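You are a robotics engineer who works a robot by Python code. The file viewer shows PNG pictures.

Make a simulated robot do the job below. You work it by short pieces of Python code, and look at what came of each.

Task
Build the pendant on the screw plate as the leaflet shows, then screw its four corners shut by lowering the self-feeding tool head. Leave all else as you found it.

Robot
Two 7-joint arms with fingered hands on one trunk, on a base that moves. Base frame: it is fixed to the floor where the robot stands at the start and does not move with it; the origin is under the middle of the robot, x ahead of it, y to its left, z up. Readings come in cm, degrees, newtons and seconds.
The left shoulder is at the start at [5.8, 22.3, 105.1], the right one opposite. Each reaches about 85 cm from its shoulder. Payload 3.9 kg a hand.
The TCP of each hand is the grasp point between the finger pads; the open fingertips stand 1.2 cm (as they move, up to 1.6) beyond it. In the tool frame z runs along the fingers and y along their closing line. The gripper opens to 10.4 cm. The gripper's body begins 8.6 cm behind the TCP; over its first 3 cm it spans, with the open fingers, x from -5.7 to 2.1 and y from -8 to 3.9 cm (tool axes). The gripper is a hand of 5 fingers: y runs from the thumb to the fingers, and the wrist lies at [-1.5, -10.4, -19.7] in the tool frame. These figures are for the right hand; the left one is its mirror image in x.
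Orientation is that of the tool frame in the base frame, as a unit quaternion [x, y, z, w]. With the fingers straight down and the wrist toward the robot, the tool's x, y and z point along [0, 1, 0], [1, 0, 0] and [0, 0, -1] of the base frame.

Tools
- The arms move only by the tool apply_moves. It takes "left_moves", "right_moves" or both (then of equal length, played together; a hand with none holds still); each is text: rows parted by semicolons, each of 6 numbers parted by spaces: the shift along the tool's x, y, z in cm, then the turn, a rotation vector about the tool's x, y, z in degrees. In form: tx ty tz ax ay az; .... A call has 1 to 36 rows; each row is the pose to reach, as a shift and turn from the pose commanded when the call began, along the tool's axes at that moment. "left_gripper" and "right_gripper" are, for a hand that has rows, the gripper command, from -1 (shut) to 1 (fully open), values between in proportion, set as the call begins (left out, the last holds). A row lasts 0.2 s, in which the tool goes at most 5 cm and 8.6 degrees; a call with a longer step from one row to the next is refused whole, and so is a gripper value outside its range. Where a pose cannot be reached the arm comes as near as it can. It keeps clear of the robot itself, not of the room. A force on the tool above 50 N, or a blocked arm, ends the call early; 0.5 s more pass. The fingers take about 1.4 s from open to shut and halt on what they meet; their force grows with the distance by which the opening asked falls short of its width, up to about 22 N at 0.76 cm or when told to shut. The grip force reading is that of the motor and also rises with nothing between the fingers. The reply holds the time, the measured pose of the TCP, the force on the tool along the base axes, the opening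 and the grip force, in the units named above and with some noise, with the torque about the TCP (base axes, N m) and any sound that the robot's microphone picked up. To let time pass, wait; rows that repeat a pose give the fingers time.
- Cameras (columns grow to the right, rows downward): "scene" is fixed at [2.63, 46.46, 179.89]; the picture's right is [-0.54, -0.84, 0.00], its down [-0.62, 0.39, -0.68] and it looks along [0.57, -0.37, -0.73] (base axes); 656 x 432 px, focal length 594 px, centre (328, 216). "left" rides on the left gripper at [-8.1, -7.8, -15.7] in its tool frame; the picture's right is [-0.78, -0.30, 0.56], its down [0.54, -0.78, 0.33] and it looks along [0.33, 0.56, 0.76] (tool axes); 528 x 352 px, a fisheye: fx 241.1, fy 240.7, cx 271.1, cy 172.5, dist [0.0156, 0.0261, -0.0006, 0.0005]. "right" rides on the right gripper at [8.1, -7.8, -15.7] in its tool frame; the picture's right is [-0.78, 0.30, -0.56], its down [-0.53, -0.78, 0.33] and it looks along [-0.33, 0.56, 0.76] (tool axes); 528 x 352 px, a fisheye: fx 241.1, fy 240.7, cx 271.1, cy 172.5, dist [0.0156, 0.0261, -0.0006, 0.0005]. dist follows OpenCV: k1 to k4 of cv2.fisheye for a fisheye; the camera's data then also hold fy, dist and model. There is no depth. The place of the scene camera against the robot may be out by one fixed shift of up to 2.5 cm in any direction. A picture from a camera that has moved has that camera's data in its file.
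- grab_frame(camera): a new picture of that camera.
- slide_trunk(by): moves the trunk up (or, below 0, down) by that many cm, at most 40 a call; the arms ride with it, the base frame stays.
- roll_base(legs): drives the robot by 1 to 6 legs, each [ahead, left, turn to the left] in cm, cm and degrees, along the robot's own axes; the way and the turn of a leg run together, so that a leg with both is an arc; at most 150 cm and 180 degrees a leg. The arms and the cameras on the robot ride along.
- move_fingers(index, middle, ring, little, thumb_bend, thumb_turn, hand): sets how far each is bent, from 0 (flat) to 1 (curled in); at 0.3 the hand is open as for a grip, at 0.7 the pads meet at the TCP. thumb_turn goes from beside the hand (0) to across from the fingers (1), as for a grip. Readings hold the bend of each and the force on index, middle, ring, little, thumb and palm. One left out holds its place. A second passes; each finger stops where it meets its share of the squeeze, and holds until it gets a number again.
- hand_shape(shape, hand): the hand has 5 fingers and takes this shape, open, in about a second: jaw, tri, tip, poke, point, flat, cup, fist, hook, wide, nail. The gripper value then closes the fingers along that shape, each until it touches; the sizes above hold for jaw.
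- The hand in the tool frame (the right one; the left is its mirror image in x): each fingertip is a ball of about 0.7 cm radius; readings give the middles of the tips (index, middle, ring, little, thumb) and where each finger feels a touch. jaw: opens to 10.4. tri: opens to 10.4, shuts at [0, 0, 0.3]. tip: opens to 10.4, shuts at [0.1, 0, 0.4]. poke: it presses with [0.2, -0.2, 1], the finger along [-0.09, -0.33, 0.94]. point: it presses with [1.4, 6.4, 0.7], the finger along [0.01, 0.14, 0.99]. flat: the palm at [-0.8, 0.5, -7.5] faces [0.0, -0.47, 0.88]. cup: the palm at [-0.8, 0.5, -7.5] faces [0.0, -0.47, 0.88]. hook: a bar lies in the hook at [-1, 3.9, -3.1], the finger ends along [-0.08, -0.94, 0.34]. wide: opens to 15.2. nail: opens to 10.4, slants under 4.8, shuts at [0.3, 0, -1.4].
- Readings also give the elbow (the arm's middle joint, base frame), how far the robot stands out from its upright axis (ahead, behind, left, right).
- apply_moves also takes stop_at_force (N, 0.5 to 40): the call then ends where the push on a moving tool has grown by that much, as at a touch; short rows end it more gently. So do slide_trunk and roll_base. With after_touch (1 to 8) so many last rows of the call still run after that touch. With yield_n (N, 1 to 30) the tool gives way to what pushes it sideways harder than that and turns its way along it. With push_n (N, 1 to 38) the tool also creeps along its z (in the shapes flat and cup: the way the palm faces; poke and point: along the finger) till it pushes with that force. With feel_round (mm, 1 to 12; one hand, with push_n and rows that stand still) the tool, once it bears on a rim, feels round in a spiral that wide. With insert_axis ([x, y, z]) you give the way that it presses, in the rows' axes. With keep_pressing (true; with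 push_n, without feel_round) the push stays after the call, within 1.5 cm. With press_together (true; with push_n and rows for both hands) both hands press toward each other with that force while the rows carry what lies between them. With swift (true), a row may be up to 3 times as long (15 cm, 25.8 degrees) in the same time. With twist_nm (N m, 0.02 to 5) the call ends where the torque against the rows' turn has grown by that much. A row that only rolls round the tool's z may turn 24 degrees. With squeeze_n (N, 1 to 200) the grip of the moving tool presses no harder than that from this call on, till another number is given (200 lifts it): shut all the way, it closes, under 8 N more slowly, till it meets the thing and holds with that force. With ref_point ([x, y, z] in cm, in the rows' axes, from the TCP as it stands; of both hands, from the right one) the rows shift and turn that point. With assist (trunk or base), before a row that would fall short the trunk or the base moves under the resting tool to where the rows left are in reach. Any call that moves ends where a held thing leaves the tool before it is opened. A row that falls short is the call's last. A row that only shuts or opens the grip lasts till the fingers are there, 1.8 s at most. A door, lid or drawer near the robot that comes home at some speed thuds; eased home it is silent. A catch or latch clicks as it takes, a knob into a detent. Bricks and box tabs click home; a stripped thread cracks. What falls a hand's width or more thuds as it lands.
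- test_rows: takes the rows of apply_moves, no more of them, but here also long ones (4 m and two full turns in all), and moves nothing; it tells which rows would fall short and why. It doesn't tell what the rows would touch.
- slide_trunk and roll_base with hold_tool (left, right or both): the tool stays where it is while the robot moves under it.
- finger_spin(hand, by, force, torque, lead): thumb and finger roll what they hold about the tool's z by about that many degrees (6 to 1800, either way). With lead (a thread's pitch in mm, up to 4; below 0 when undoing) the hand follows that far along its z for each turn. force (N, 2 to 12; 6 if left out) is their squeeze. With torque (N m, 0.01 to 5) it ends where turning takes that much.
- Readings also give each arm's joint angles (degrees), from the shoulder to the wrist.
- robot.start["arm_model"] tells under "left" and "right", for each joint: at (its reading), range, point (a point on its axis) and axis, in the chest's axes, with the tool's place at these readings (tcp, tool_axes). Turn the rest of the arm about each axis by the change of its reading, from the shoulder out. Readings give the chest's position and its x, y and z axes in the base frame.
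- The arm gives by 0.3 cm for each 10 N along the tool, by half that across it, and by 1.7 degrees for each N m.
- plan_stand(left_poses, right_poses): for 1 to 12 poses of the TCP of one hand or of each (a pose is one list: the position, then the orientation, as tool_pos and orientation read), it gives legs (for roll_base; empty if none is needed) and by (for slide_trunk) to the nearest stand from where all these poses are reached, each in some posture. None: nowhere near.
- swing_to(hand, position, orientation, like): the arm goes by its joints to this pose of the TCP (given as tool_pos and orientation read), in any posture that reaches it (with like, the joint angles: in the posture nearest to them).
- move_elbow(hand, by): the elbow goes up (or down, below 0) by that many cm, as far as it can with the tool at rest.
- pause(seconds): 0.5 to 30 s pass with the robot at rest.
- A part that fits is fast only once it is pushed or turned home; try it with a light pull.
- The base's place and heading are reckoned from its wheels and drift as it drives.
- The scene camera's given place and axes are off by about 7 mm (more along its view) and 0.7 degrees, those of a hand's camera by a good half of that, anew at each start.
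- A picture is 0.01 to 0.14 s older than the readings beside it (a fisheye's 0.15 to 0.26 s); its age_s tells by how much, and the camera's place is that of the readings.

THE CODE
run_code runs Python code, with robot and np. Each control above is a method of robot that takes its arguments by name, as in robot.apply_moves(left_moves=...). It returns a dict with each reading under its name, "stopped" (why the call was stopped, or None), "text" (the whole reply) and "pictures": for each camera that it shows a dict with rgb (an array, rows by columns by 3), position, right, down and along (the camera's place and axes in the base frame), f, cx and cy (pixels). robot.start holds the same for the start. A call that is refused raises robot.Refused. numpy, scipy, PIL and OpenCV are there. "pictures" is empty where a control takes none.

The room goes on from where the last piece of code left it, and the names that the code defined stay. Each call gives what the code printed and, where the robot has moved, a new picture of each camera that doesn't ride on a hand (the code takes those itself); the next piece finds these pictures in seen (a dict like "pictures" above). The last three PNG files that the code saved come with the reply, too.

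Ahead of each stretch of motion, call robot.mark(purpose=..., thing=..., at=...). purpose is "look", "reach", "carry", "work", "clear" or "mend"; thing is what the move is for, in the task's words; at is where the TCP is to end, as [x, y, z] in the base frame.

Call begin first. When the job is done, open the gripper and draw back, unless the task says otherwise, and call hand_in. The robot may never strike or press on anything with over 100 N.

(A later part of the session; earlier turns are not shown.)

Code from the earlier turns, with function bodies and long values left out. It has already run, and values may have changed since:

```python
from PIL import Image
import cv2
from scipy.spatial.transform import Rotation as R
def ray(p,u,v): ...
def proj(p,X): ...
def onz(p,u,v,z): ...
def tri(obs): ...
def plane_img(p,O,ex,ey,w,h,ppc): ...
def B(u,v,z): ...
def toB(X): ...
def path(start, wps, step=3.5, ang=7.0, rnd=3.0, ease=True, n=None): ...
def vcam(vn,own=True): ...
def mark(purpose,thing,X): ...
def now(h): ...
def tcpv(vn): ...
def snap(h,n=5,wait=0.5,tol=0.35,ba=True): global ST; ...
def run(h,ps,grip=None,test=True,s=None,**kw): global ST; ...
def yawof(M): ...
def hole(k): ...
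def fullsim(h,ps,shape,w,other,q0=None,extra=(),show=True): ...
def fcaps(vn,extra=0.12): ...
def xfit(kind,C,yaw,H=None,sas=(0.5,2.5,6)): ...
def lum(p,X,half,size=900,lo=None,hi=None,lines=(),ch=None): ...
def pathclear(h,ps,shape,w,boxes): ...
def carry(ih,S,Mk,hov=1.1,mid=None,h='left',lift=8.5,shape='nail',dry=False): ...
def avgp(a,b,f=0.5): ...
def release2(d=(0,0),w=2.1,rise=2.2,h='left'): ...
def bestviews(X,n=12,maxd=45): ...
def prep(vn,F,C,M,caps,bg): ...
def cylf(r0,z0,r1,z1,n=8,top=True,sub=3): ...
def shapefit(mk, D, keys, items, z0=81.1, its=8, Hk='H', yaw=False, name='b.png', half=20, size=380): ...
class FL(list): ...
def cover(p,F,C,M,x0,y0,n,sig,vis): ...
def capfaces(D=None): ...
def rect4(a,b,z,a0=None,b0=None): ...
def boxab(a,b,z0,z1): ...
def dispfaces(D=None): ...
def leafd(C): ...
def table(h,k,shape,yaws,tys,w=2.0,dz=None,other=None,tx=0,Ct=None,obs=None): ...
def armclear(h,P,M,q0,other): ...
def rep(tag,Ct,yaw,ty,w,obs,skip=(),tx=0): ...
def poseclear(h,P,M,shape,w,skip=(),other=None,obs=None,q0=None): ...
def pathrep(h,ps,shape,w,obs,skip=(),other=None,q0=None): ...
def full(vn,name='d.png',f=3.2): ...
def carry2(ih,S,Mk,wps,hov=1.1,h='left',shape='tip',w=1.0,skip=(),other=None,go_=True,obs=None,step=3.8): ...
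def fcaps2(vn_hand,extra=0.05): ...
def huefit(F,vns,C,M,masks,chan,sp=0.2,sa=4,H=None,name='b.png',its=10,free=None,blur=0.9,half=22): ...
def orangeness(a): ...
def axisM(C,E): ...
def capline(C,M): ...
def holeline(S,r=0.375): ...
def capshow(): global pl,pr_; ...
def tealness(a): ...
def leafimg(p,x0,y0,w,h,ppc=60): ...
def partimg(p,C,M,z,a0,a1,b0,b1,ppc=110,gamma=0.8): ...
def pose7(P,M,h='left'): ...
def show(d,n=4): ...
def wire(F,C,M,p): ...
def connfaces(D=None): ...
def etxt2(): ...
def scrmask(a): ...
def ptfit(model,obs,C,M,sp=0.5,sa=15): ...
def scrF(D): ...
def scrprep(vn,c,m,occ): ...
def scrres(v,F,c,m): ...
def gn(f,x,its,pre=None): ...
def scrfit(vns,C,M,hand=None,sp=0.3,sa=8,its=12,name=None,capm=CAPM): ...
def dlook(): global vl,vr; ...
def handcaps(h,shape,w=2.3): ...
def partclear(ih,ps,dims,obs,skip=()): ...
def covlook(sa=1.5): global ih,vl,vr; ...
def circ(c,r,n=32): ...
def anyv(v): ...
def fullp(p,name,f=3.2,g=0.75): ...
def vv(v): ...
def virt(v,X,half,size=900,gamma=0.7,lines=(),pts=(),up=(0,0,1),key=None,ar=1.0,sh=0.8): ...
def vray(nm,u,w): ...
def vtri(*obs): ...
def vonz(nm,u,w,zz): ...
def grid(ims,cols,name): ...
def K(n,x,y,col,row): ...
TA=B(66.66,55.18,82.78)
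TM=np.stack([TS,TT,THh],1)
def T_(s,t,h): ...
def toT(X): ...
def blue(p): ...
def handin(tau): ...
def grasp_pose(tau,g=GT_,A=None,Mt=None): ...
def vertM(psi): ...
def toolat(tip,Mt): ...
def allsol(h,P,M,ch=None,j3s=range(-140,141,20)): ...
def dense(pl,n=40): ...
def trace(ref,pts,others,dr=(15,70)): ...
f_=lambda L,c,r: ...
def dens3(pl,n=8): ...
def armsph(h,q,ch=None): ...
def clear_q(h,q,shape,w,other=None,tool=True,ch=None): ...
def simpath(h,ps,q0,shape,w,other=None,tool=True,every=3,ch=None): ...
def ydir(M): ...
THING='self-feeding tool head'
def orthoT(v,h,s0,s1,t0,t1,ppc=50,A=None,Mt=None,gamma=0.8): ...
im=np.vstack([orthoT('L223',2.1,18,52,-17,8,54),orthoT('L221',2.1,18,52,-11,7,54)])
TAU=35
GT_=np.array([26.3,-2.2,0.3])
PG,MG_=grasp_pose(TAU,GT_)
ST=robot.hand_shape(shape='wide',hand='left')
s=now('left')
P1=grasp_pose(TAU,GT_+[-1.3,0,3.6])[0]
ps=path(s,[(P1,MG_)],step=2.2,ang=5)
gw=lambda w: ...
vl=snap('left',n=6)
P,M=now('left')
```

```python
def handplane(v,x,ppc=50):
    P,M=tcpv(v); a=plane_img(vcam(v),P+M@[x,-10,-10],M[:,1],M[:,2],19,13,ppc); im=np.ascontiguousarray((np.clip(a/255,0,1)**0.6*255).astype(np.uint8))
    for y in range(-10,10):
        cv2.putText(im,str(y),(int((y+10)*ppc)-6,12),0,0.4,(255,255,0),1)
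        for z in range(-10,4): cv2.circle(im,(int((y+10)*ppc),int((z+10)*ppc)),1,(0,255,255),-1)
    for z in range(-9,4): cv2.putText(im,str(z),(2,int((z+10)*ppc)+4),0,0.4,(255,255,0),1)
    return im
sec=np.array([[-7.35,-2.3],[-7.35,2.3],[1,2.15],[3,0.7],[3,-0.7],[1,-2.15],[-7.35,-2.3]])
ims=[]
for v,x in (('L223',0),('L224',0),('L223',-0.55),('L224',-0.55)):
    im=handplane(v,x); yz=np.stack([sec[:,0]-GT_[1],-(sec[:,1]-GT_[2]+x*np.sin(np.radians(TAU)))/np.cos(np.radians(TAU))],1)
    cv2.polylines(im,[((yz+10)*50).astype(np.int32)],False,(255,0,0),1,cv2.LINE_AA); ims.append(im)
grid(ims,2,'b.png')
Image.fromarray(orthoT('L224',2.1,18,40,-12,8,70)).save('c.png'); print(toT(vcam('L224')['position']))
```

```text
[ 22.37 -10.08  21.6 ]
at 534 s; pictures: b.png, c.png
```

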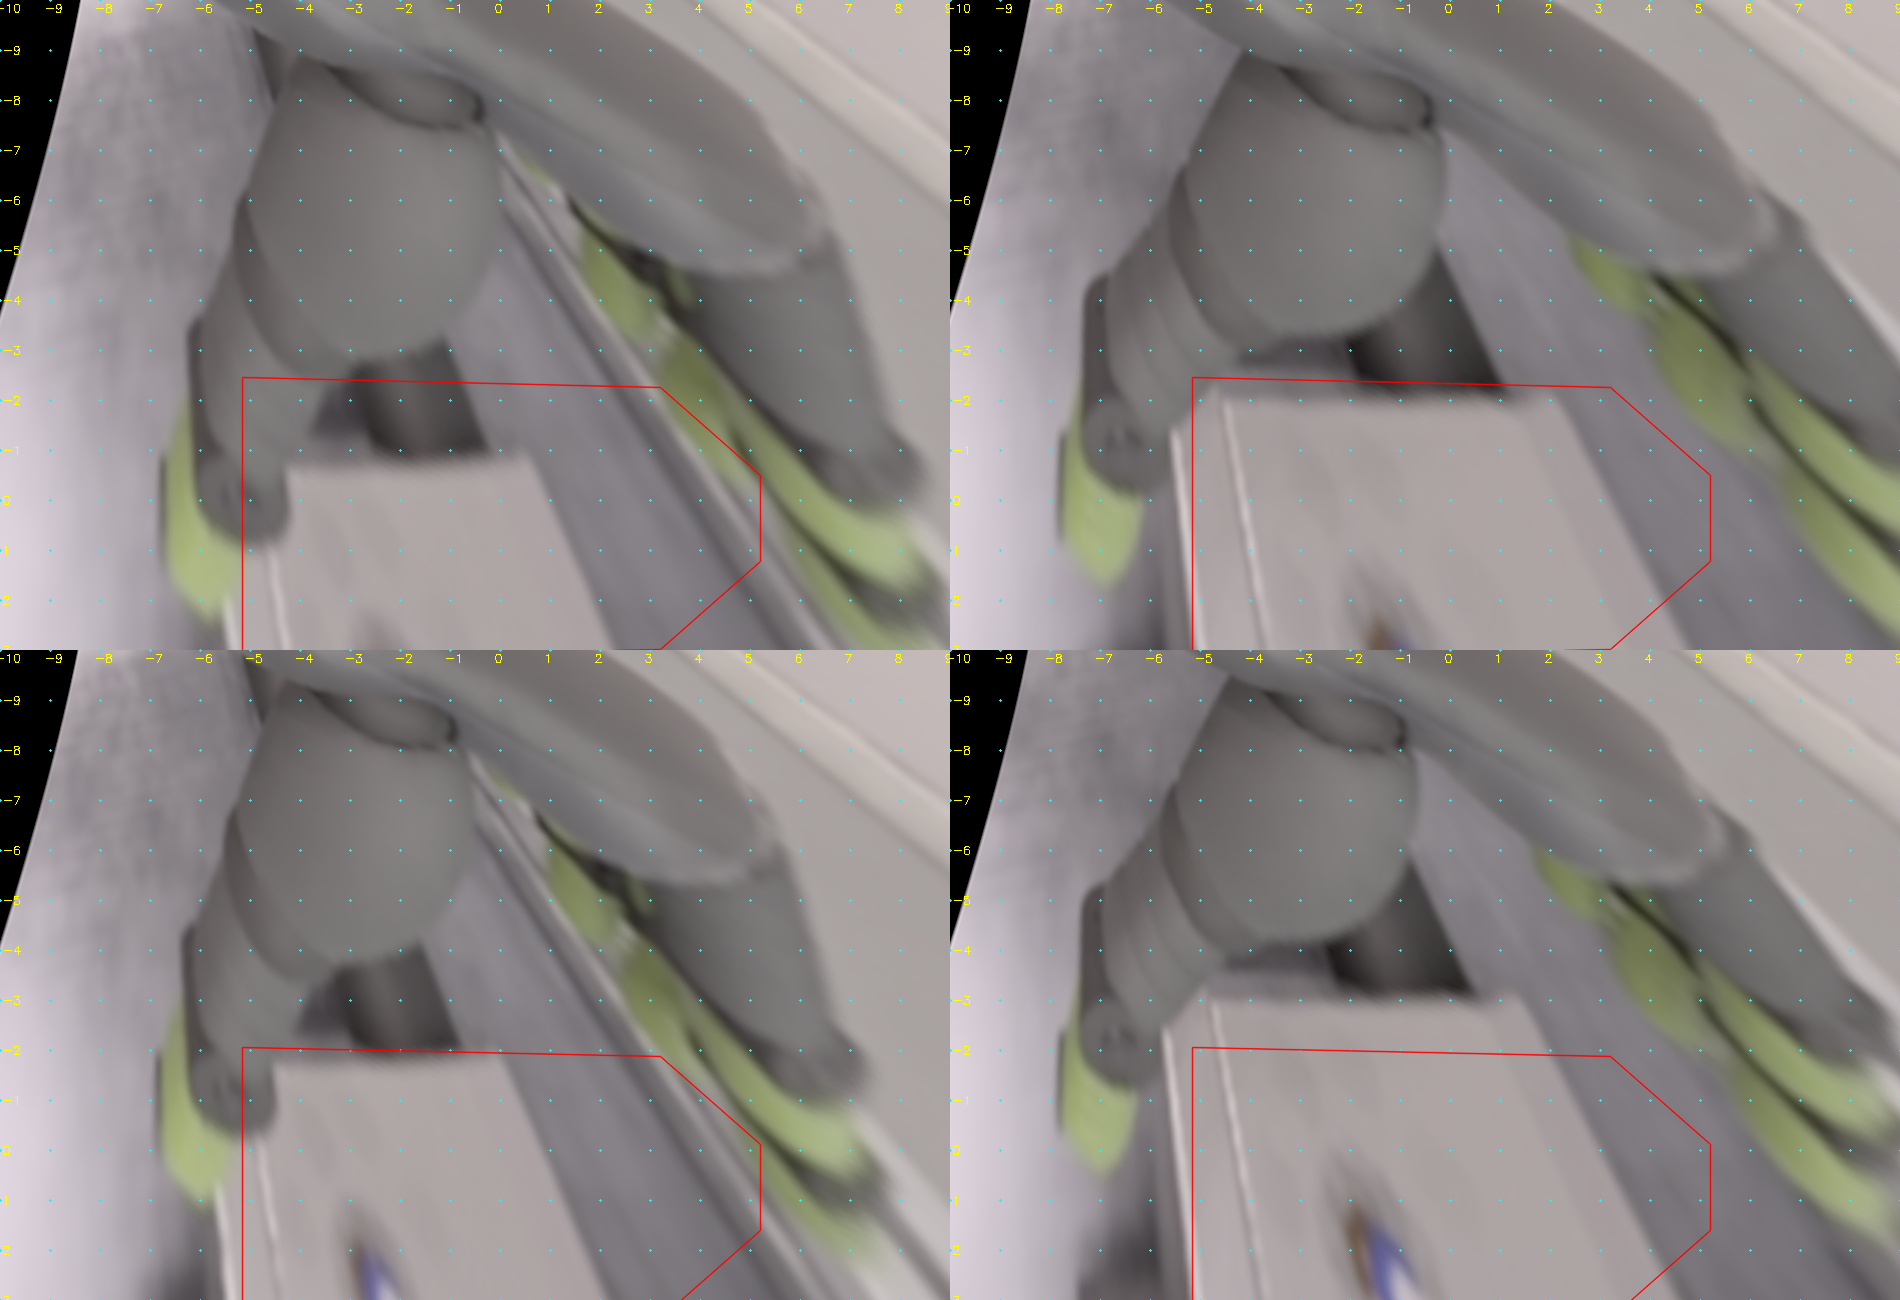

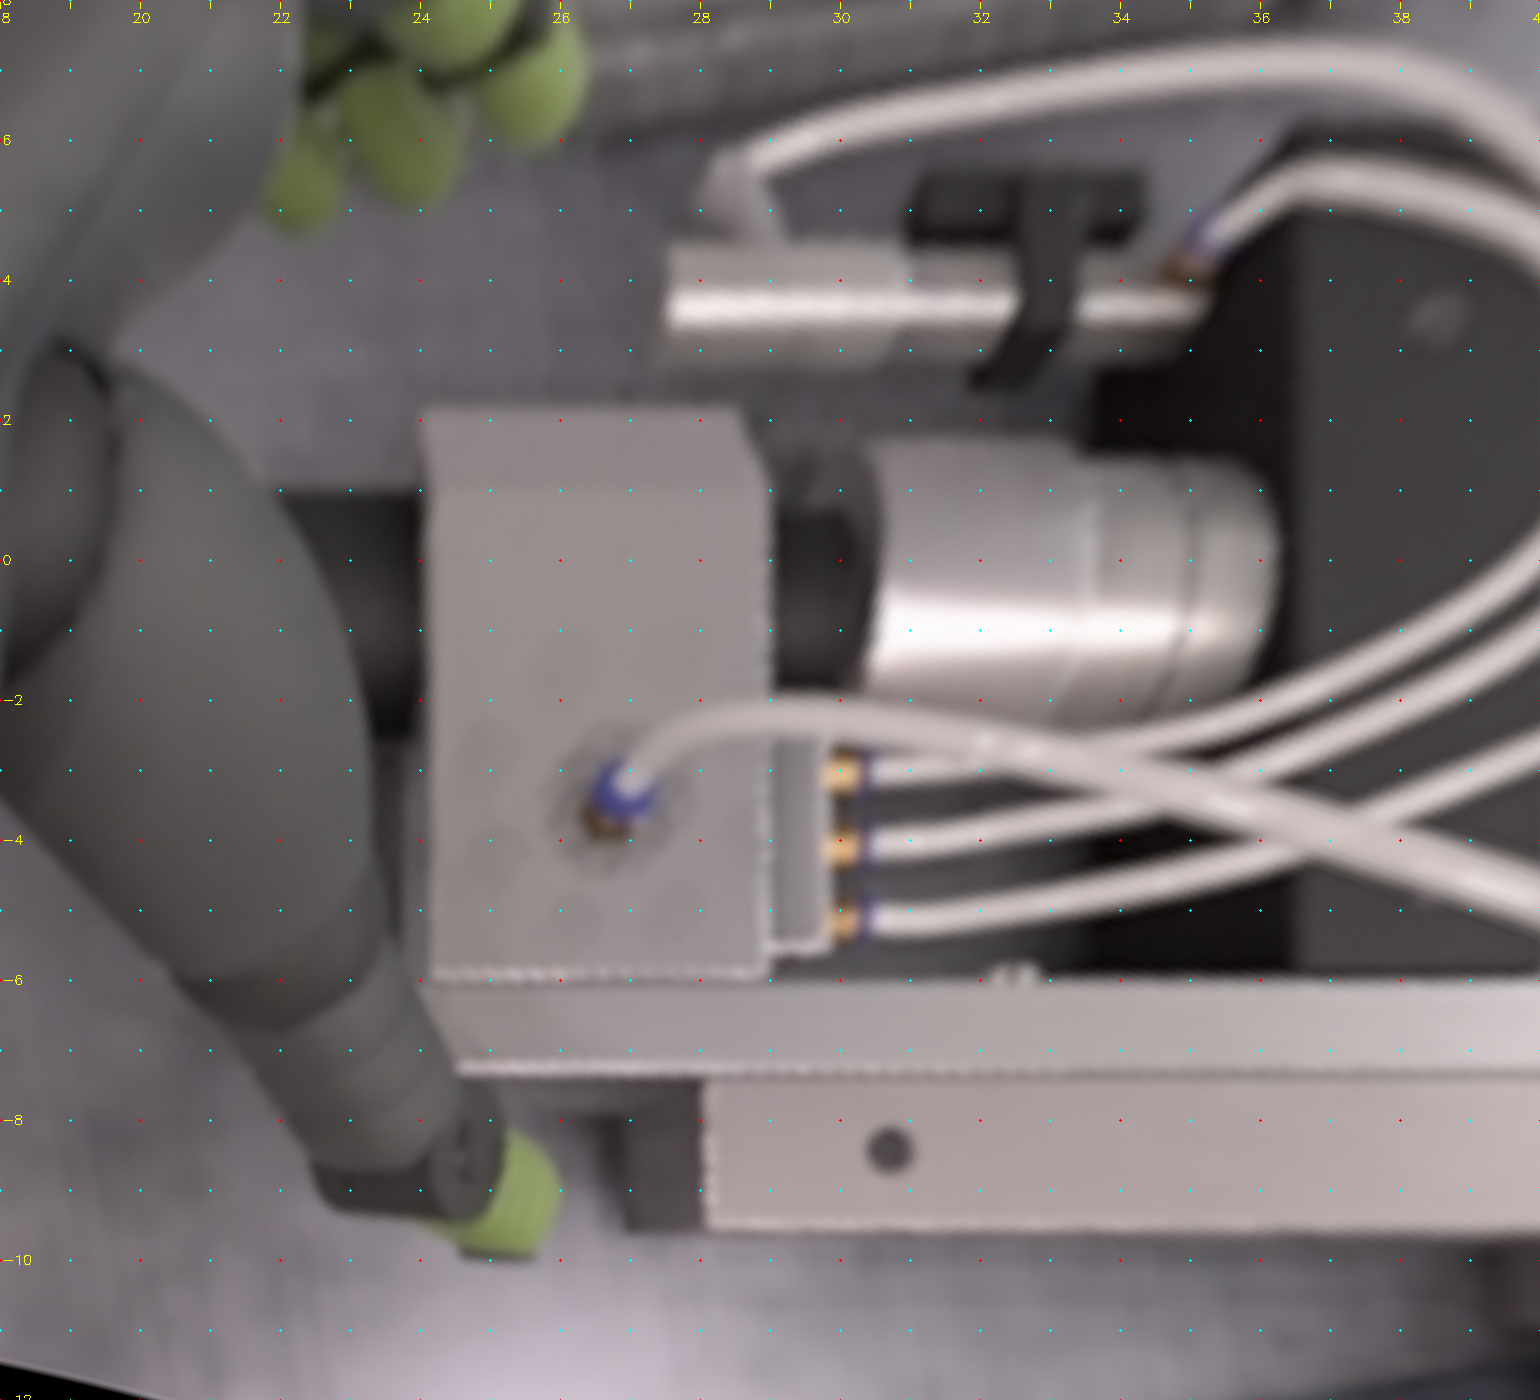

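```python
def Rs_(a): return R.from_rotvec([np.radians(a),0,0]).as_matrix()
TAU=33; ROLL=11
HIN=Rs_(ROLL)@handin(TAU); GT_=np.array([22.5,-0.1,-0.45])
print('thumb',GT_+HIN@[0,-3.2,0.3],'index',GT_+HIN@[-0.56,3.2,0.4],'ring',GT_+HIN@[2.75,2.3,0],'wrist',GT_+HIN@[1.5,-10.4,-19.7])
def gpose(d=(0,0,0),A=None,Mt=None):
    A=TA if A is None else A; Mt=TM if Mt is None else Mt
    return A+Mt@(GT_+d),Mt@HIN
PG,MG_=gpose(); mark('reach',THING,PG)
s=now('left')
ps=path(s,[gpose([-0.8,-0.3,4.6]),gpose([-0.5,0,1.6])],step=1.3,ang=3,rnd=1.0); print(len(ps))
o=simpath('left',ps,ST['left_joint angles'],'jaw',5,None,every=2)
run('left',ps,s=s,grip=gw(5.3))
vl=snap('left',n=6)
P,M=now('left'); print(ST['left_grip_width'],[toT(P+M@np.array(t)) for t in ST['left_fingertips']])
full(vl,'a.png')
```

```text
thumb [22.66 -3.19 -1.31] index [23.19  3.05  0.13] ring [20.19  2.44 -1.48] wrist [ 10.51 -13.31  12.98]
8
0 [90.5 49.1 86.7] [ 115   57 -118   95   46  -72  143] 0.01 [ 52.  56. 110.] {'cord': -1.9, 'motor': -1.5, 'block': 0.0}
2 [89.1 50.2 86.8] [ 116   58 -120   99   41  -76  144] 0.0 [ 51.  56. 110.] {'cord': -2.1, 'motor': -0.4, 'block': 0.5}
4 [88.1 51.1 86.3] [ 116   59 -122  101   36  -78  145] 0.0 [ 51.  57. 110.] {'cord': -2.4, 'motor': 0.4, 'block': 1.1}
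6 [88.3 51.3 84.3] [ 113   58 -123  100   34  -77  147] 0.02 [ 51.  56. 109.] {'cord': -2.2, 'motor': 0.2, 'block': 0.9}
7 [88.3 51.4 83.9] [ 113   58 -123   99   34  -76  148] 0.0 [ 51.  56. 109.] {'cord': -2.2, 'motor': 0.3, 'bench': 0.8}
left t 535.6 B [88.41 51.37 84.  ] yaw 80.1 zax [ 0.57  0.06 -0.82] F [ 0.02 -0.82  0.8 ] T [0.   0.01 0.02] w 5.32 gf 0.1 ff [0.0, 0.0, 0.0, 0.0, 0.0, 0.0]
   q [112.4, 59.5, -119.9, 100.8, 33.7, -78.0, 145.8] elbow [ 50.57  56.76 107.49] tips [-0.61, 3.32, 0.48] [0.03, -3.4, 0.33] stopped: None
L225 landmarks 0 TCP [88.34 51.33 84.08] yaw 80.08 zax [0.5662, 0.0606] VD [0. 0. 0. 0. 0. 0.] F [ 0.1  -0.02  0.6 ] w 5.32
5.32 [array([22.8 ,  3.14,  1.87]), array([21.31,  3.43,  1.01]), array([19.74,  3.6 ,  0.5 ]), array([17.81,  3.72,  0.6 ]), array([22.15, -3.54,  0.38])]
at 536 s; pictures: scene, a.png
```

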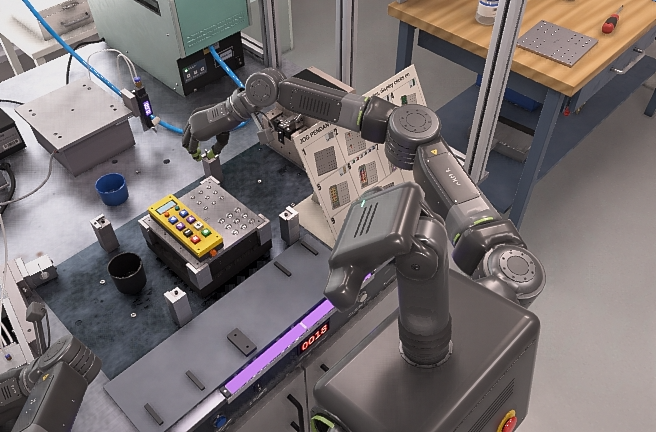

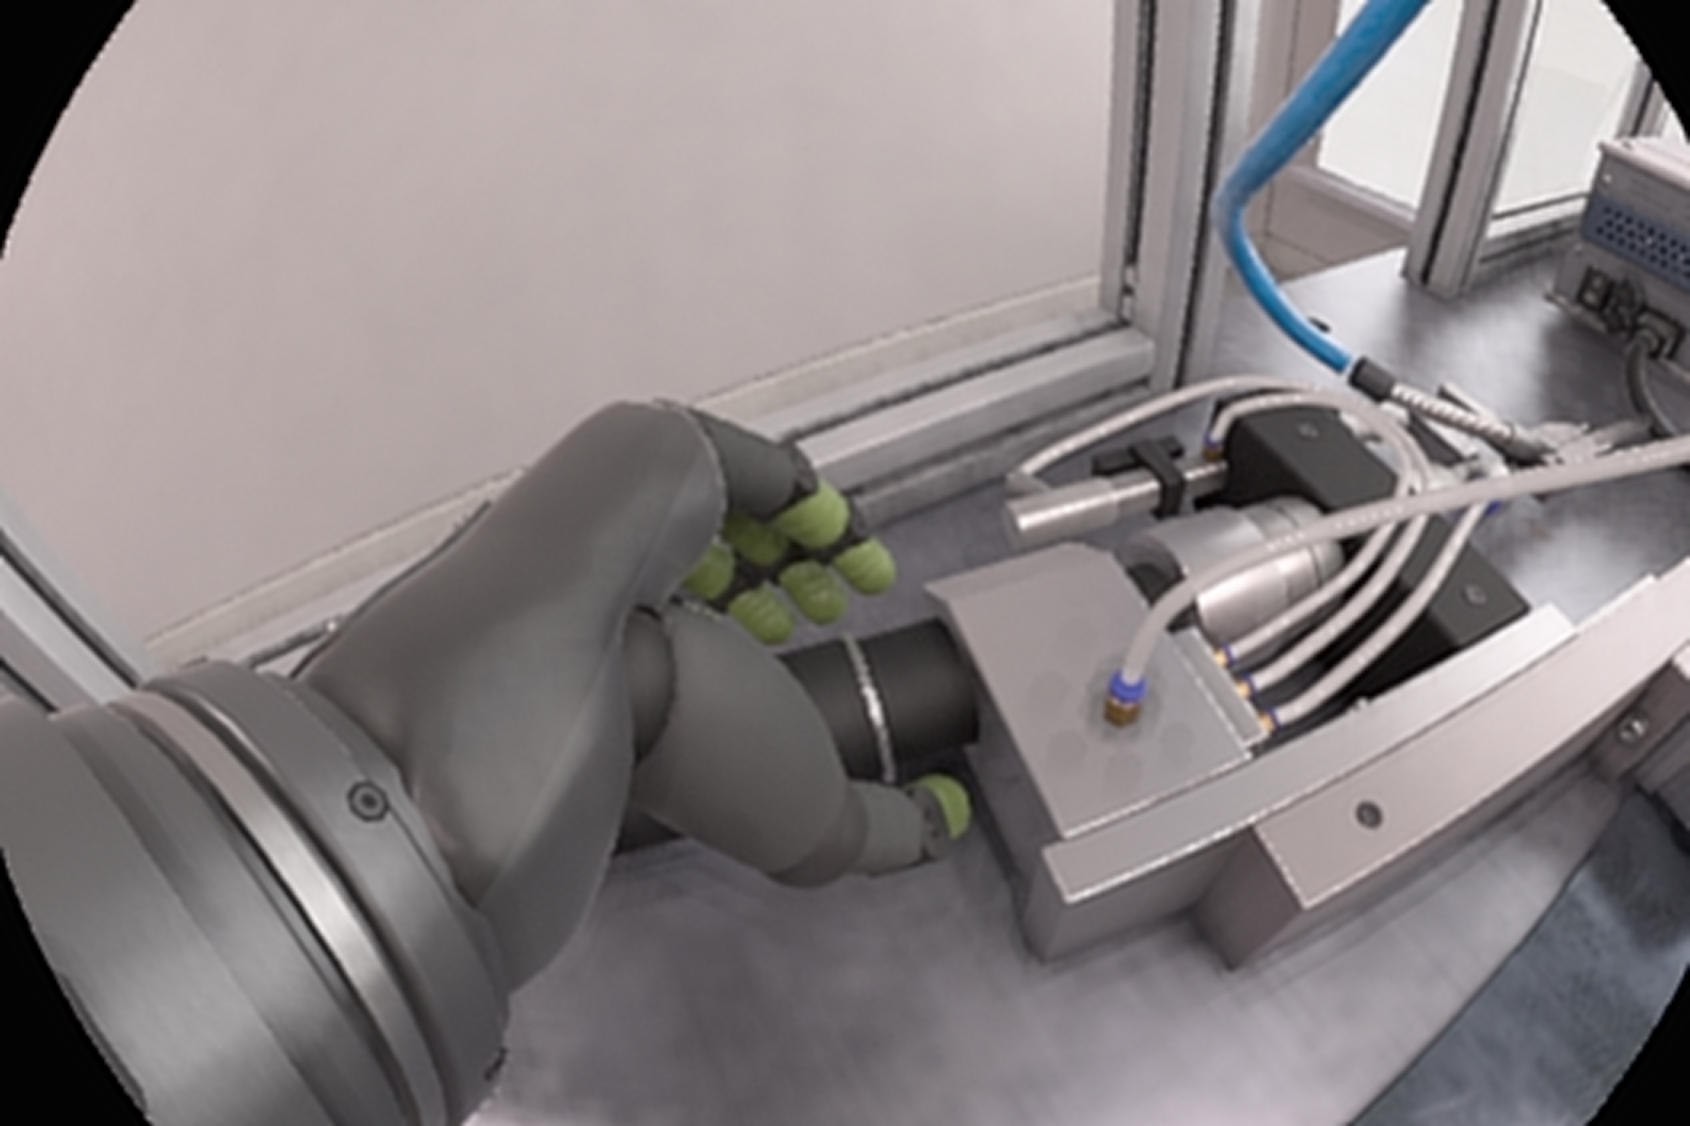

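```python
FP={'hole':{'L223':(1144,861),'L224':(1164,853),'L225':(1369,815)},
    'scrL':{'L223':(1177,526),'L224':(1198,459),'L225':(1307,430)},
    'scrR':{'L223':(1274,690),'L224':(1317,660),'L225':(1474,596)},
    'blue':{'L223':(985,769),'L224':(964,727),'L225':(1127,688)},
    'br3':{'L223':(1087,781),'L224':(1094,751),'L225':(1264,724)},
    'barc':{'L223':(1084,921),'L224':(1096,922),'L225':(1309,906)},
    'chamf':{'L223':(857,659),'L224':(811,594),'L225':(925,586)},
    'cpl':{'L223':(1248,470),'L224':(1277,401),'L225':(1372,377)},
    'cyl':{'L223':(931,592),'L224':(906,524),'L225':(1011,523)}}
TF={}
for k,o in FP.items():
    X,res=tri([(vcam(v),(x+.5)/3.2-.5,(y+.5)/3.2-.5) for v,(x,y) in o.items()]); TF[k]=toT(X); print(k,TF[k],res)
def cyl(s0,s1,r,A,Mt,cam):
    out=[]
    for s_ in (s0,s1):
        t=np.linspace(0,2*np.pi,33); out.append(A+np.stack([0*t+s_,r*np.cos(t),r*np.sin(t)],1)@Mt.T)
    return out
Image.fromarray(virt('L225',T_(22,0,0),7,1000,ar=0.8,lines=cyl(21.6,24.1,1.85,TA,TM,0))).save('b.png')
```

```text
hole [30.57 -8.48  2.5 ] [array([-0.4, -0.1]), array([ 0.4, -0.1]), array([0.1, 0.2])]
scrL [38.29  3.22  2.52] [array([-0.3,  0.2]), array([-0.1, -0.7]), array([0.5, 0.5])]
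scrR [38.03 -4.94  2.61] [array([-0.5,  1.3]), array([ 0.3, -2.6]), array([0.5, 1. ])]
blue [26.57 -3.84  3.6 ] [array([-0.3, -0.2]), array([0.1, 0.1]), array([0.4, 0.1])]
br3 [30.28 -4.99  1.5 ] [array([ 0.2, -0. ]), array([-0.1,  0.2]), array([-0.2, -0.2])]
barc [27.98 -9.53  2.74] [array([ 0.7, -0.7]), array([-0.9,  1.3]), array([-0.1, -0.5])]
chamf [24.07  2.37  1.56] [array([ 0.1, -0.1]), array([-0.1,  0.1]), array([0.1, 0. ])]
cpl [43.    4.64  2.91] [array([-0.3, -0.1]), array([-0.1, -0.2]), array([0.5, 0.3])]
cyl [28.    5.04  0.21] [array([-0.2, -0.2]), array([-0.6, -0.1]), array([0.9, 0.2])]
at 536 s; pictures: b.png
```

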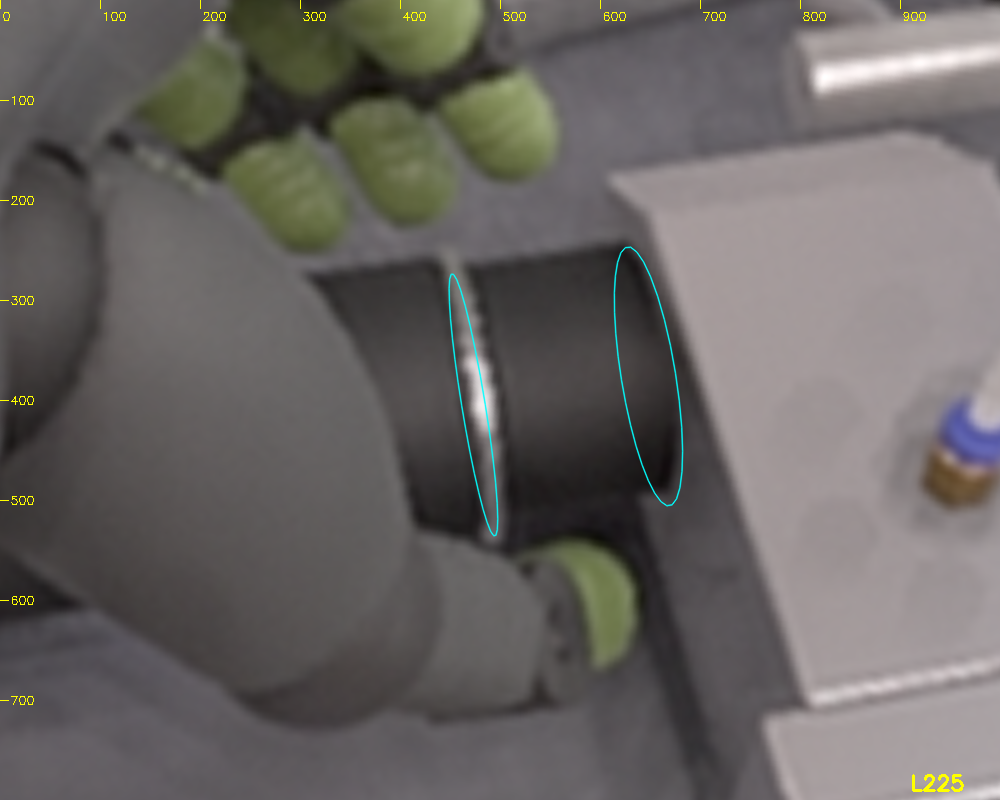

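```python
GT_=np.array([22.5,0.0,-0.42])
s=now('left'); ps=[gpose([-0.3,0,1.0]),gpose([-0.1,0,0.5]),gpose([0,0,0.15]),gpose()]
run('left',ps,s=s,stop_at_force=4)
P,M=now('left'); print(toT(P),[toT(P+M@np.array(t)) for t in ST['left_fingertips']])
if ST['stopped'] is None:
    s=now('left'); mark('reach',THING,s[0])
    run('left',[s],s=s,grip=-1,squeeze_n=200); print(ST['left_touch'],ST['left_bend'])
    vl=snap('left',n=6); P,M=now('left'); print(toT(P),[toT(P+M@np.array(t)) for t in ST['left_fingertips']],ST['left_finger forces'],ST['left_mean force'],ST['left_ft_torque'])
    full(vl,'a.png')
```

```text
left t 537.4 B [88.92 51.42 82.34] yaw 80.1 zax [ 0.56  0.07 -0.82] F [-0.2   1.38  0.1 ] T [ 0.05 -0.02 -0.02] w 5.32 gf 0.1 ff [0.1, 0.1, 0.1, 0.0, 0.0, 0.1]
   q [109.7, 58.1, -120.0, 98.6, 32.0, -76.9, 147.3] elbow [ 51.66  56.43 107.14] tips [-0.61, 3.32, 0.48] [0.03, -3.52, 0.31] stopped: None
[22.57  0.09 -0.4 ] [array([23.36,  3.36,  0.18]), array([21.86,  3.66, -0.66]), array([20.29,  3.83, -1.17]), array([18.36,  3.96, -1.06]), array([22.7 , -3.3 , -1.37])]
left t 539.2 B [88.79 51.5  82.14] yaw 80.2 zax [ 0.56  0.07 -0.82] F [ 0.21  1.39 -0.1 ] T [ 0.01 -0.04 -0.22] w 2.87 gf 22.0 ff [11.4, 5.9, 2.0, 2.7, 19.7, 0.0]
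   q [109.6, 58.0, -120.0, 98.5, 32.1, -77.0, 147.4] elbow [ 51.66  56.43 107.14] tips [-0.52, 2.46, 0.36] [-0.07, -2.06, 0.25] stopped: None
[[-0.56, 1.94, 0.38], [0.94, 1.8, 0.03], [2.52, 1.47, -0.4], [4.58, 2.15, -3.1], [-0.11, -1.56, 0.14]] [0.57, 0.59, 0.63, 0.61, 0.59, 1.0]
L226 landmarks 0 TCP [88.85 51.56 82.18] yaw 80.06 zax [0.5635, 0.0697] VD [0. 0. 0. 0. 0. 0.] F [ 0.98  2.55 -0.4 ] w 2.81
[22.48  0.19 -0.59] [array([23.12,  2.6 , -0.13]), array([21.72,  2.42, -1.06]), array([20.16,  2.2 , -1.71]), array([18.27,  2.38, -1.51]), array([22.67, -1.8 , -1.17])] [11.6, 6.0, 1.9, 3.2, 19.8, 0.0] [1.06, 2.77, 0.2] [0.03, -0.07, -0.22]
at 540 s; pictures: scene, a.png
```

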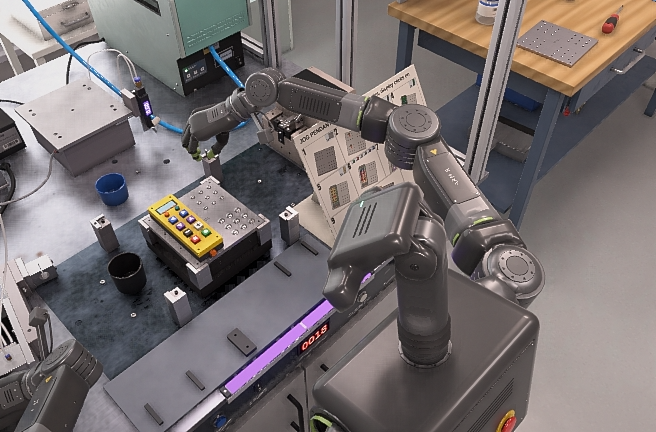

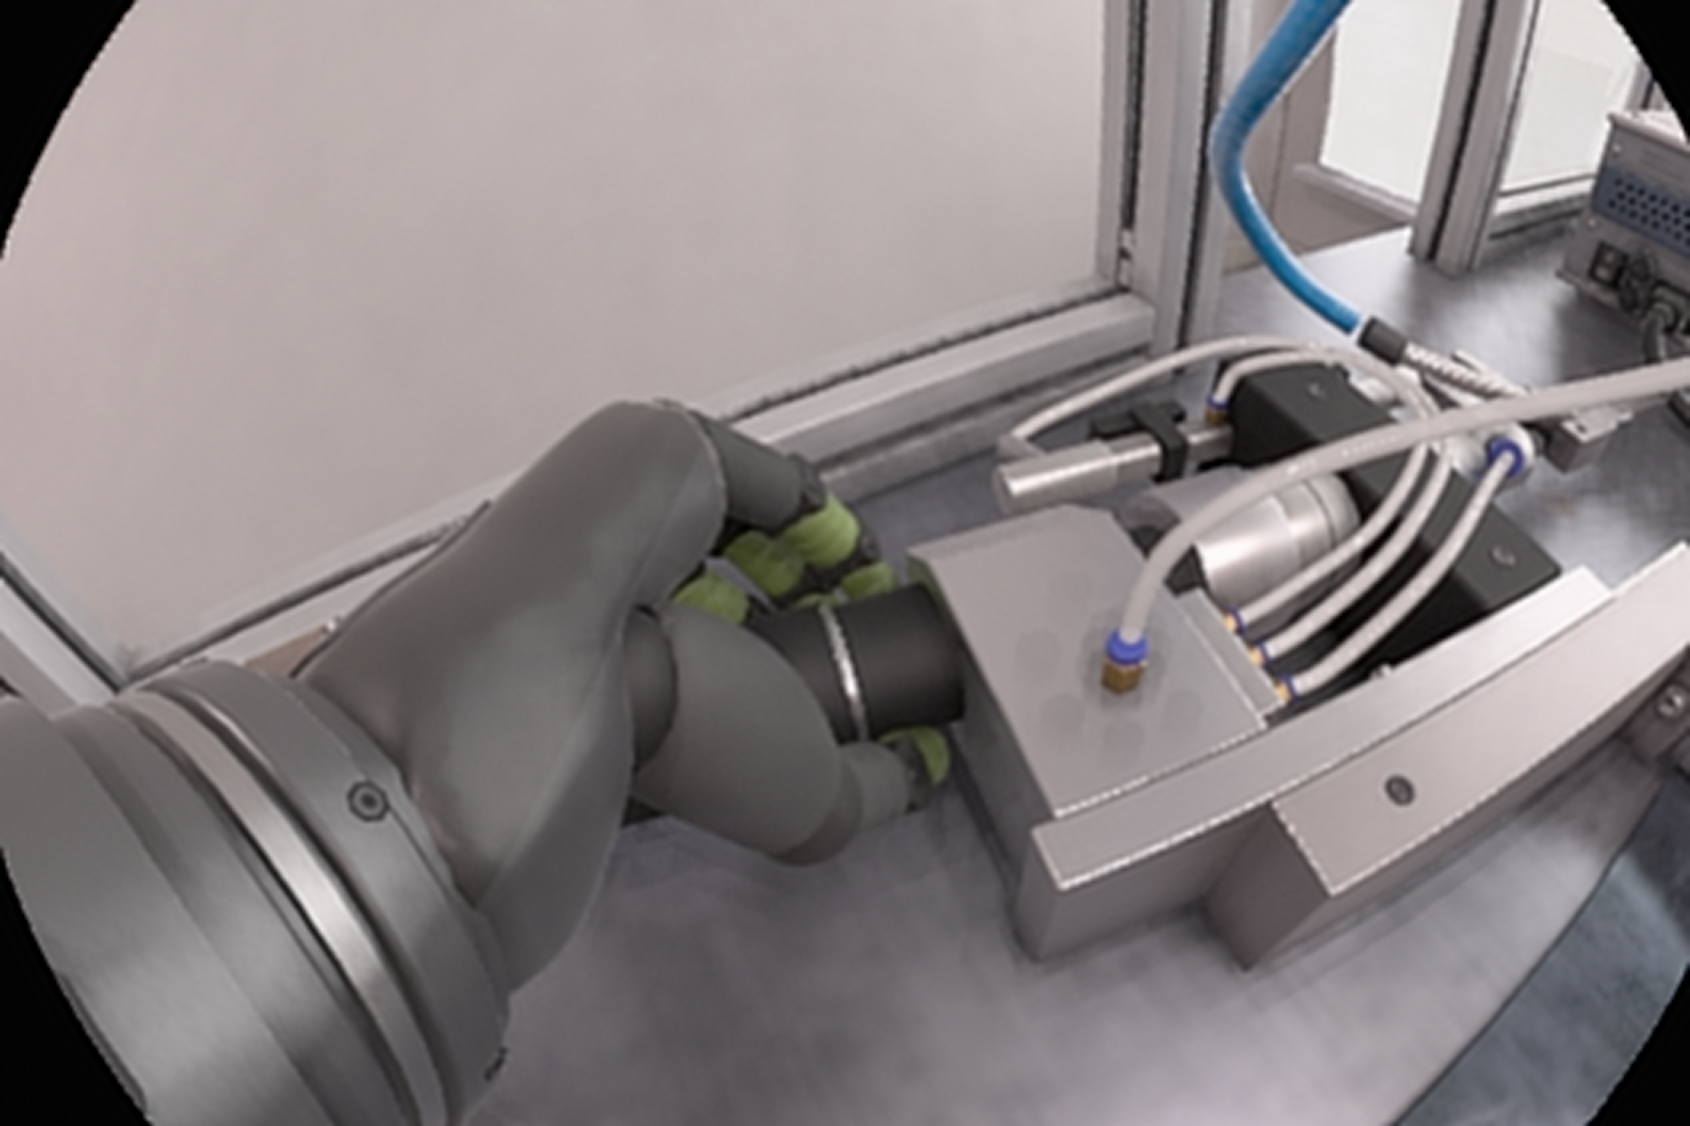

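```python
VG=vl; s=now('left'); P,M=s; PG0,MG0=P.copy(),M.copy()
mark('carry',THING,P+[0,0,1.2])
run('left',[(P+[0,0,z],M) for z in (0.15,0.4,0.7,1.0,1.2)],s=s)
print(etxt2())
def ft(sec=0.6):
    global ST
    ST=robot.pause(seconds=sec); F=np.array(ST['left_mean force']); Tq=np.array(ST['left_ft_torque'])
    print('F',toB(F),'Tq',toB(Tq),'Tq(s,t,h)',np.round(Tq@TM,2),'ff',ST['left_finger forces'],'w',ST['left_grip_width']); return F,Tq
ft(); print(ST['left_touch'])
vl=snap('left',n=5,wait=0); full(vl,'a.png')
```

```text
left t 541.2 B [88.93 51.6  82.68] yaw 80.6 zax [ 0.56  0.07 -0.82] F [ -1.27   0.29 -22.8 ] T [-0.09 -0.08 -0.01] w 2.64 gf 22.1 ff [9.6, 7.4, 3.0, 1.9, 22.1, 0.1]
   q [110.3, 58.3, -119.2, 99.1, 32.8, -77.8, 146.5] elbow [ 51.57  56.52 107.17] tips [-0.59, 2.36, 0.45] [0.13, -2.16, 0.29] stopped: None
[]
None
F [ -1.7    0.42 -21.95] Tq [-0.12 -0.11 -0.01] Tq(s,t,h) [-0.1  -0.13 -0.01] ff [9.7, 7.3, 3.0, 2.1, 22.1, 0.0] w 2.64
[[-0.68, 1.91, 0.32], [1.07, 1.68, 0.18], [2.53, 1.41, -0.32], [4.28, 1.66, -1.82], [0.13, -1.77, 0.26]]
L227 landmarks 0 TCP [89.01 51.6  82.74] yaw 80.51 zax [0.5635, 0.0695] VD [0. 0. 0. 0. 0. 0.] F [ -1.69   0.69 -22.2 ] w 2.64
at 542 s; pictures: scene, a.png
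```

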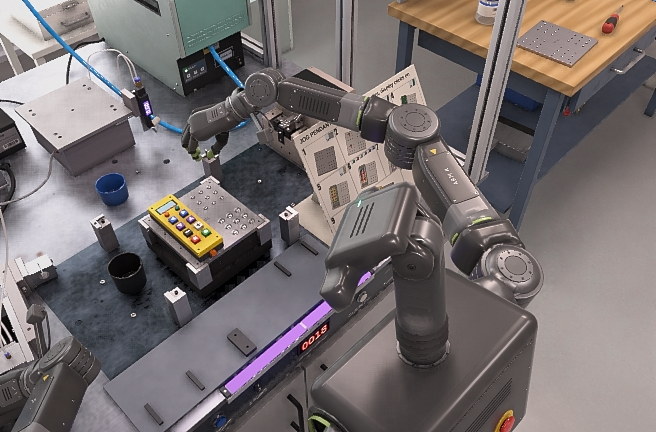

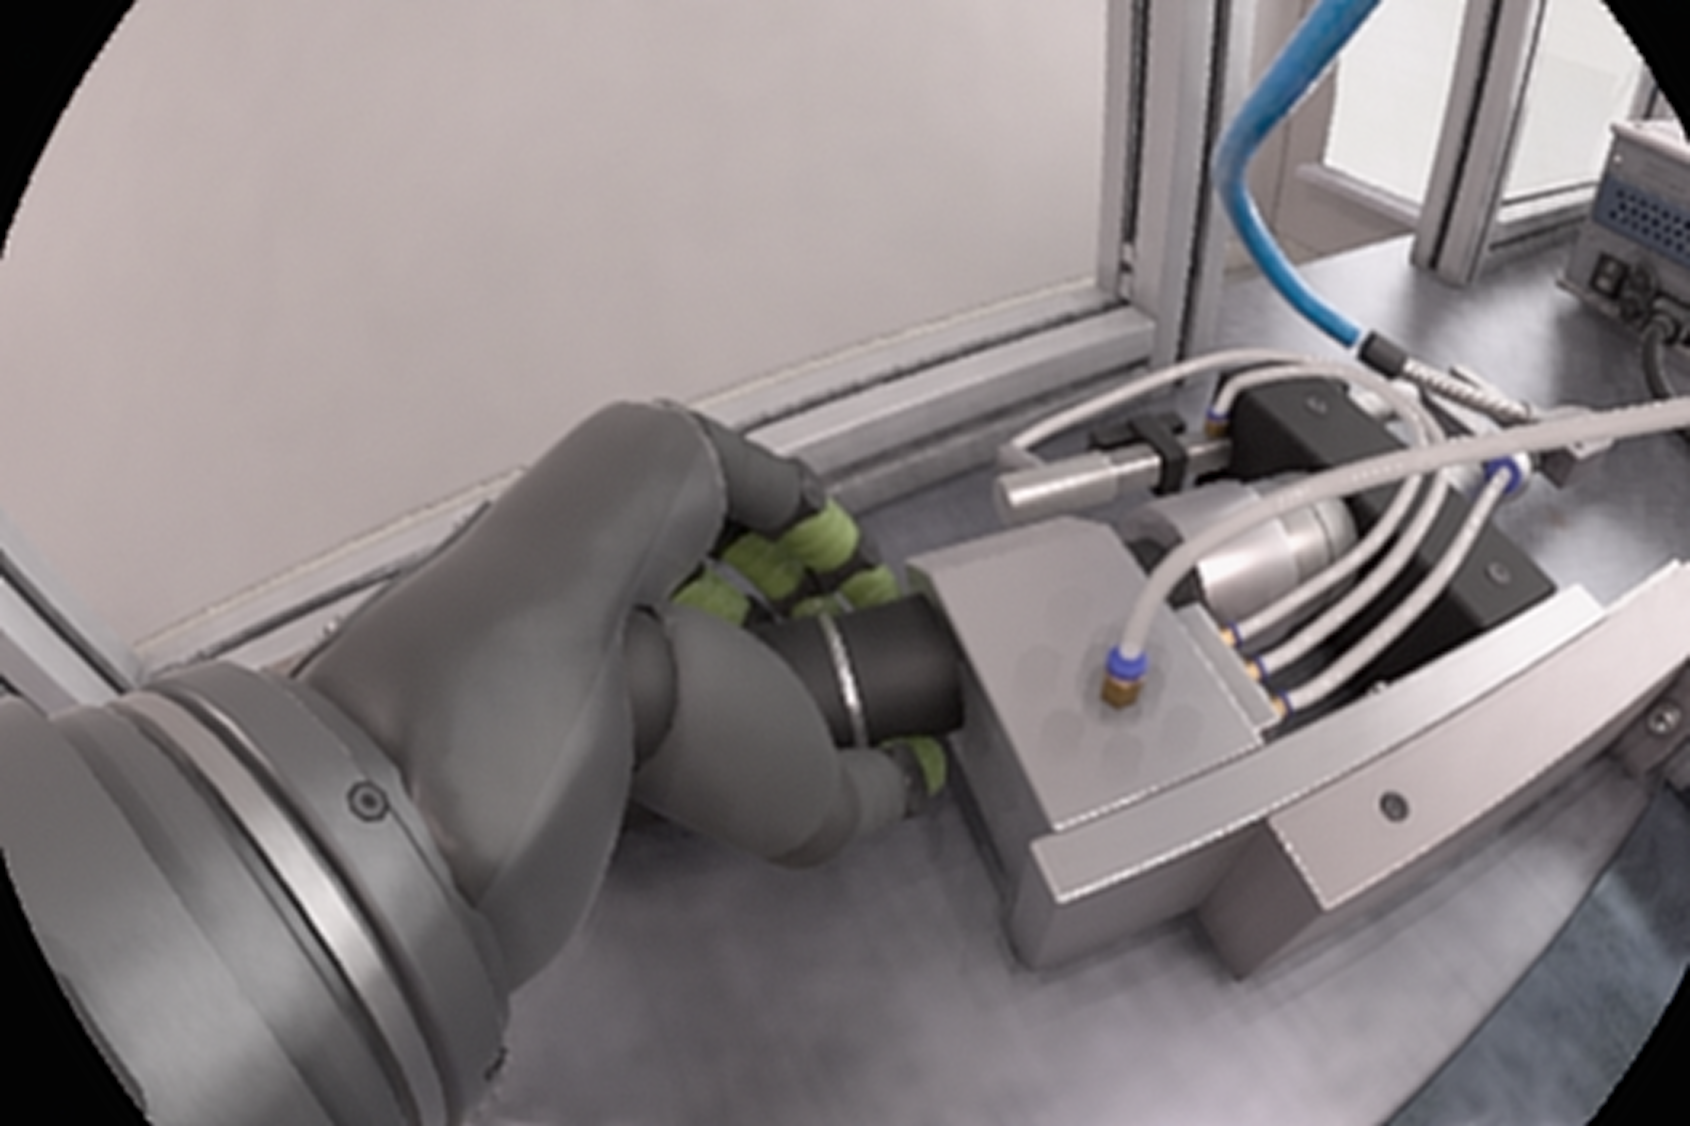

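```python
def gray8(v): 
    a=vv(v)['rgbf']; return np.clip(a.mean(2),0,255).astype(np.uint8)
def lk(v0,v1,pts,init=None,win=15):
    p0=np.array(pts,np.float32).reshape(-1,1,2); p1=None if init is None else np.array(init,np.float32).reshape(-1,1,2)
    p1,st,er=cv2.calcOpticalFlowPyrLK(gray8(v0),gray8(v1),p0,p1,winSize=(win,win),maxLevel=2 if init is None else 0,flags=0 if init is None else cv2.OPTFLOW_USE_INITIAL_FLOW,criteria=(3,50,0.001))
    return p1.reshape(-1,2),er.ravel()
PX0={'hole':(1400,790),'scrL':(1315,390),'scrR':(1505,555),'blue':(1126,655),'br3':(1281,693),'barc':(1331,893),'chamf':(908,552),'cpl':(1386,340),'cyl':(1003,484),'plc':(1058,886),'plc2':(1034,832),'blue2':(1506,457)}
ks=list(PX0); p0=np.array([[(x+.5)/3.2-.5,(y+.5)/3.2-.5] for x,y in PX0.values()])
TF.update(plc=np.array([23.75,-7.3,2.45]),plc2=np.array([23.75,-6.0,2.45]),blue2=np.array([43.3,-1.3,1.9]))
pg=vcam(VG); F3=[]
for k_,uv in zip(ks,p0):
    d=ray(pg,*uv); X=T_(*TF[k_]); F3.append(toT(pg['position']+d*((X-pg['position'])@d)))
F3=np.array(F3); print(np.round(F3-np.array([TF[k_] for k_ in ks]),2))
from scipy.optimize import least_squares
def toolfit(v,init=None,use=None,vref=None,show=True,A0=None,M0=None):
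    p=vv(v); vref=vref or VG
    if A0 is None:
        P,M=tcpv(v); Pg,Mg=tcpv(VG); Rr=M@Mg.T; A0=P+Rr@(TA-Pg); M0=Rr@TM
    p1,er=lk(VG,v,p0,init=None if init is None else proj(p,A0+F3@M0.T)); c=np.array([24,0,0.])
    w=np.array([1.0 if (use is None or k_ in use) else 0 for k_ in ks])
    def pose(x): Mt=M0@R.from_rotvec(x[3:]).as_matrix(); return A0+M0@c+M0@x[:3]-Mt@c,Mt
    def f(x): A,Mt=pose(x); return ((proj(p,A+F3@Mt.T)-p1)*w[:,None]).ravel()
    r=least_squares(f,np.zeros(6),loss='cauchy',f_scale=0.4); A,Mt=pose(r.x)
    if show: print('res',np.round(np.linalg.norm(r.fun.reshape(-1,2),axis=1),1),'shift',np.round(r.x[:3],2),'rot',np.round(np.degrees(r.x[3:]),2))
    return A,Mt
A,Mt=toolfit('L227')
print('world shift of points',[np.round((A+Mt@np.array(q)-T_(*q))@TM,2) for q in ((0,0,0),(24,0,0),(24,-7,0),(50,-8,0),(47,-17,0),(62.6,0,0))])
bg=[((x+.5)/3.2-.5,(y+.5)/3.2-.5) for x,y in ((1124,243),(1160,345),(1460,262),(1606,263),(130,655))]
b1,_=lk('L226','L227',bg)
for a,b in zip(bg,b1):
    X=onz(vcam('L226'),*a,84); print(np.round(proj(vcam('L227'),X)-b,1))
```

```text
[[-0.03  0.04 -0.02]
 [-0.1   0.1  -0.03]
 [ 0.03  0.09  0.09]
 [-0.11 -0.04 -0.09]
 [ 0.   -0.01  0.  ]
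 [-0.13  0.03 -0.07]
 [-0.05 -0.05 -0.06]
 [ 0.   -0.04 -0.05]
 [-0.06  0.12  0.1 ]
 [-0.17  0.07 -0.02]
 [-0.13 -0.1  -0.07]
 [ 0.02 -0.04  0.01]]
res [0.1 0.2 0.2 0.  0.  0.2 0.2 0.1 0.1 0.1 0.1 0.4] shift [-0.07 -0.12 -0.24] rot [ 0.29  0.83 -0.15]
world shift of points [array([ 0.08, -0.16,  0.63]), array([ 0.08, -0.04,  0.32]), array([ 0.12, -0.04,  0.33]), array([ 0.12,  0.09, -0.01]), array([0.17, 0.08, 0.03]), array([ 0.08,  0.16, -0.18])]
[ 0.1 -0.7]
[-0.4  1.1]
[0.  1.1]
[0.4 0.4]
[-1.9 -2. ]
at 542 s; pictures: none, as the robot has not moved
```

```python
s=now('left'); P,M=s
mark('carry',THING,PG0)
run('left',[(P+[0,0,-z],M) for z in (0.2,0.45,0.65)],s=s)
ft()
print(toB(now('left')[0]),toB(PG0))
print(ST['stands out'],ST['robot x, y, heading'])
for nm,X in (('front',B(56,7,25)),('left',B(40,35,25)),('right',B(45,-18,25))):
    print(nm,[(round(d),v) for d,v,p,px in bestviews(X,14,110)])
```

```text
left t 542.9 B [88.99 51.53 82.37] yaw 80.5 zax [ 0.56  0.07 -0.82] F [ -2.23   1.94 -18.3 ] T [-0.09 -0.14 -0.07] w 2.64 gf 22.6 ff [10.3, 7.1, 3.0, 2.3, 21.2, 0.0]
   q [109.6, 58.2, -119.2, 98.9, 32.2, -77.7, 147.2] elbow [ 51.21  56.48 107.17] tips [-0.59, 2.36, 0.45] [0.13, -2.16, 0.29] stopped: None
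F [ -2.29   1.72 -18.36] Tq [-0.13 -0.11 -0.04] Tq(s,t,h) [-0.11 -0.13 -0.04] ff [10.3, 7.1, 3.0, 2.2, 21.0, 0.0] w 2.65
[88.97 51.5  82.43] [88.85 51.56 82.18]
[79.2, 42.3, 57.1, 41.2] [23.97, 12.89, 12.1]
front [(69, 'L194'), (73, 'L95'), (73, 'L104'), (74, 'L120'), (74, 'L20'), (74, 'L21'), (74, 'L148'), (74, 'L96'), (75, 'L6'), (75, 'L5'), (75, 'L180'), (75, 'L181'), (76, 'L192'), (76, 'L210')]
left [(79, 'L131'), (80, 'L104'), (80, 'L95'), (83, 'L60'), (83, 'L59'), (85, 'L61'), (85, 'L56'), (87, 'L80'), (87, 'L210'), (87, 'L2'), (87, 'L57'), (87, 'L58'), (87, 'L0'), (88, 'L55')]
right [(76, 'L180'), (76, 'L181'), (78, 'L179'), (79, 'L191'), (79, 'L120'), (80, 'L190'), (81, 'L19'), (82, 'L6'), (82, 'L5'), (82, 'L210'), (82, 'L96'), (83, 'L192'), (83, 'L4'), (83, 'L3')]
at 544 s; pictures: scene
```

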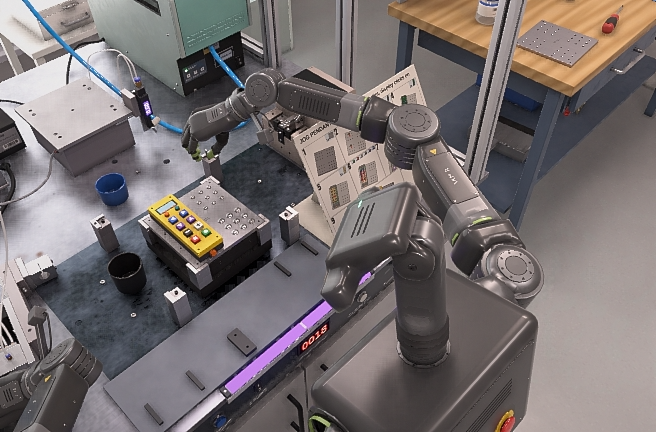

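```python
s=now('left'); P,M=s
run('left',[(P+[0,0,-z],M) for z in (0.25,0.45,0.55)],s=s)
ft(); print(toB(now('left')[0]))
BC=np.array([23.97,12.89,0])
def ring(r,z): t=np.linspace(0,2*np.pi,90); return BC+np.stack([r*np.cos(t),r*np.sin(t),0*t+z],1)
grid([virt(v,B(45,7,25),36,950,ar=0.8,up=B(1,0,0),lines=[ring(30,20)],gamma=0.6) for v in ('L104','L180','L210','L120')],2,'a.png')
```

```text
left t 544.4 B [88.97 51.67 82.35] yaw 80.7 zax [ 0.57  0.07 -0.82] F [-5.44  1.33 -9.8 ] T [-0.11 -0.06 -0.03] w 2.65 gf 22.0 ff [10.5, 6.2, 2.3, 1.7, 20.1, 0.0]
   q [109.6, 57.7, -120.3, 98.3, 32.1, -76.9, 148.1] elbow [ 51.41  56.42 107.26] tips [-0.59, 2.36, 0.45] [0.13, -2.16, 0.29] stopped: None
F [-4.57  1.35 -9.83] Tq [-0.06 -0.05 -0.08] Tq(s,t,h) [-0.05 -0.06 -0.08] ff [11.0, 6.4, 2.4, 1.8, 19.8, 0.0] w 2.65
[88.92 51.56 82.38]
at 545 s; pictures: scene, a.png
```

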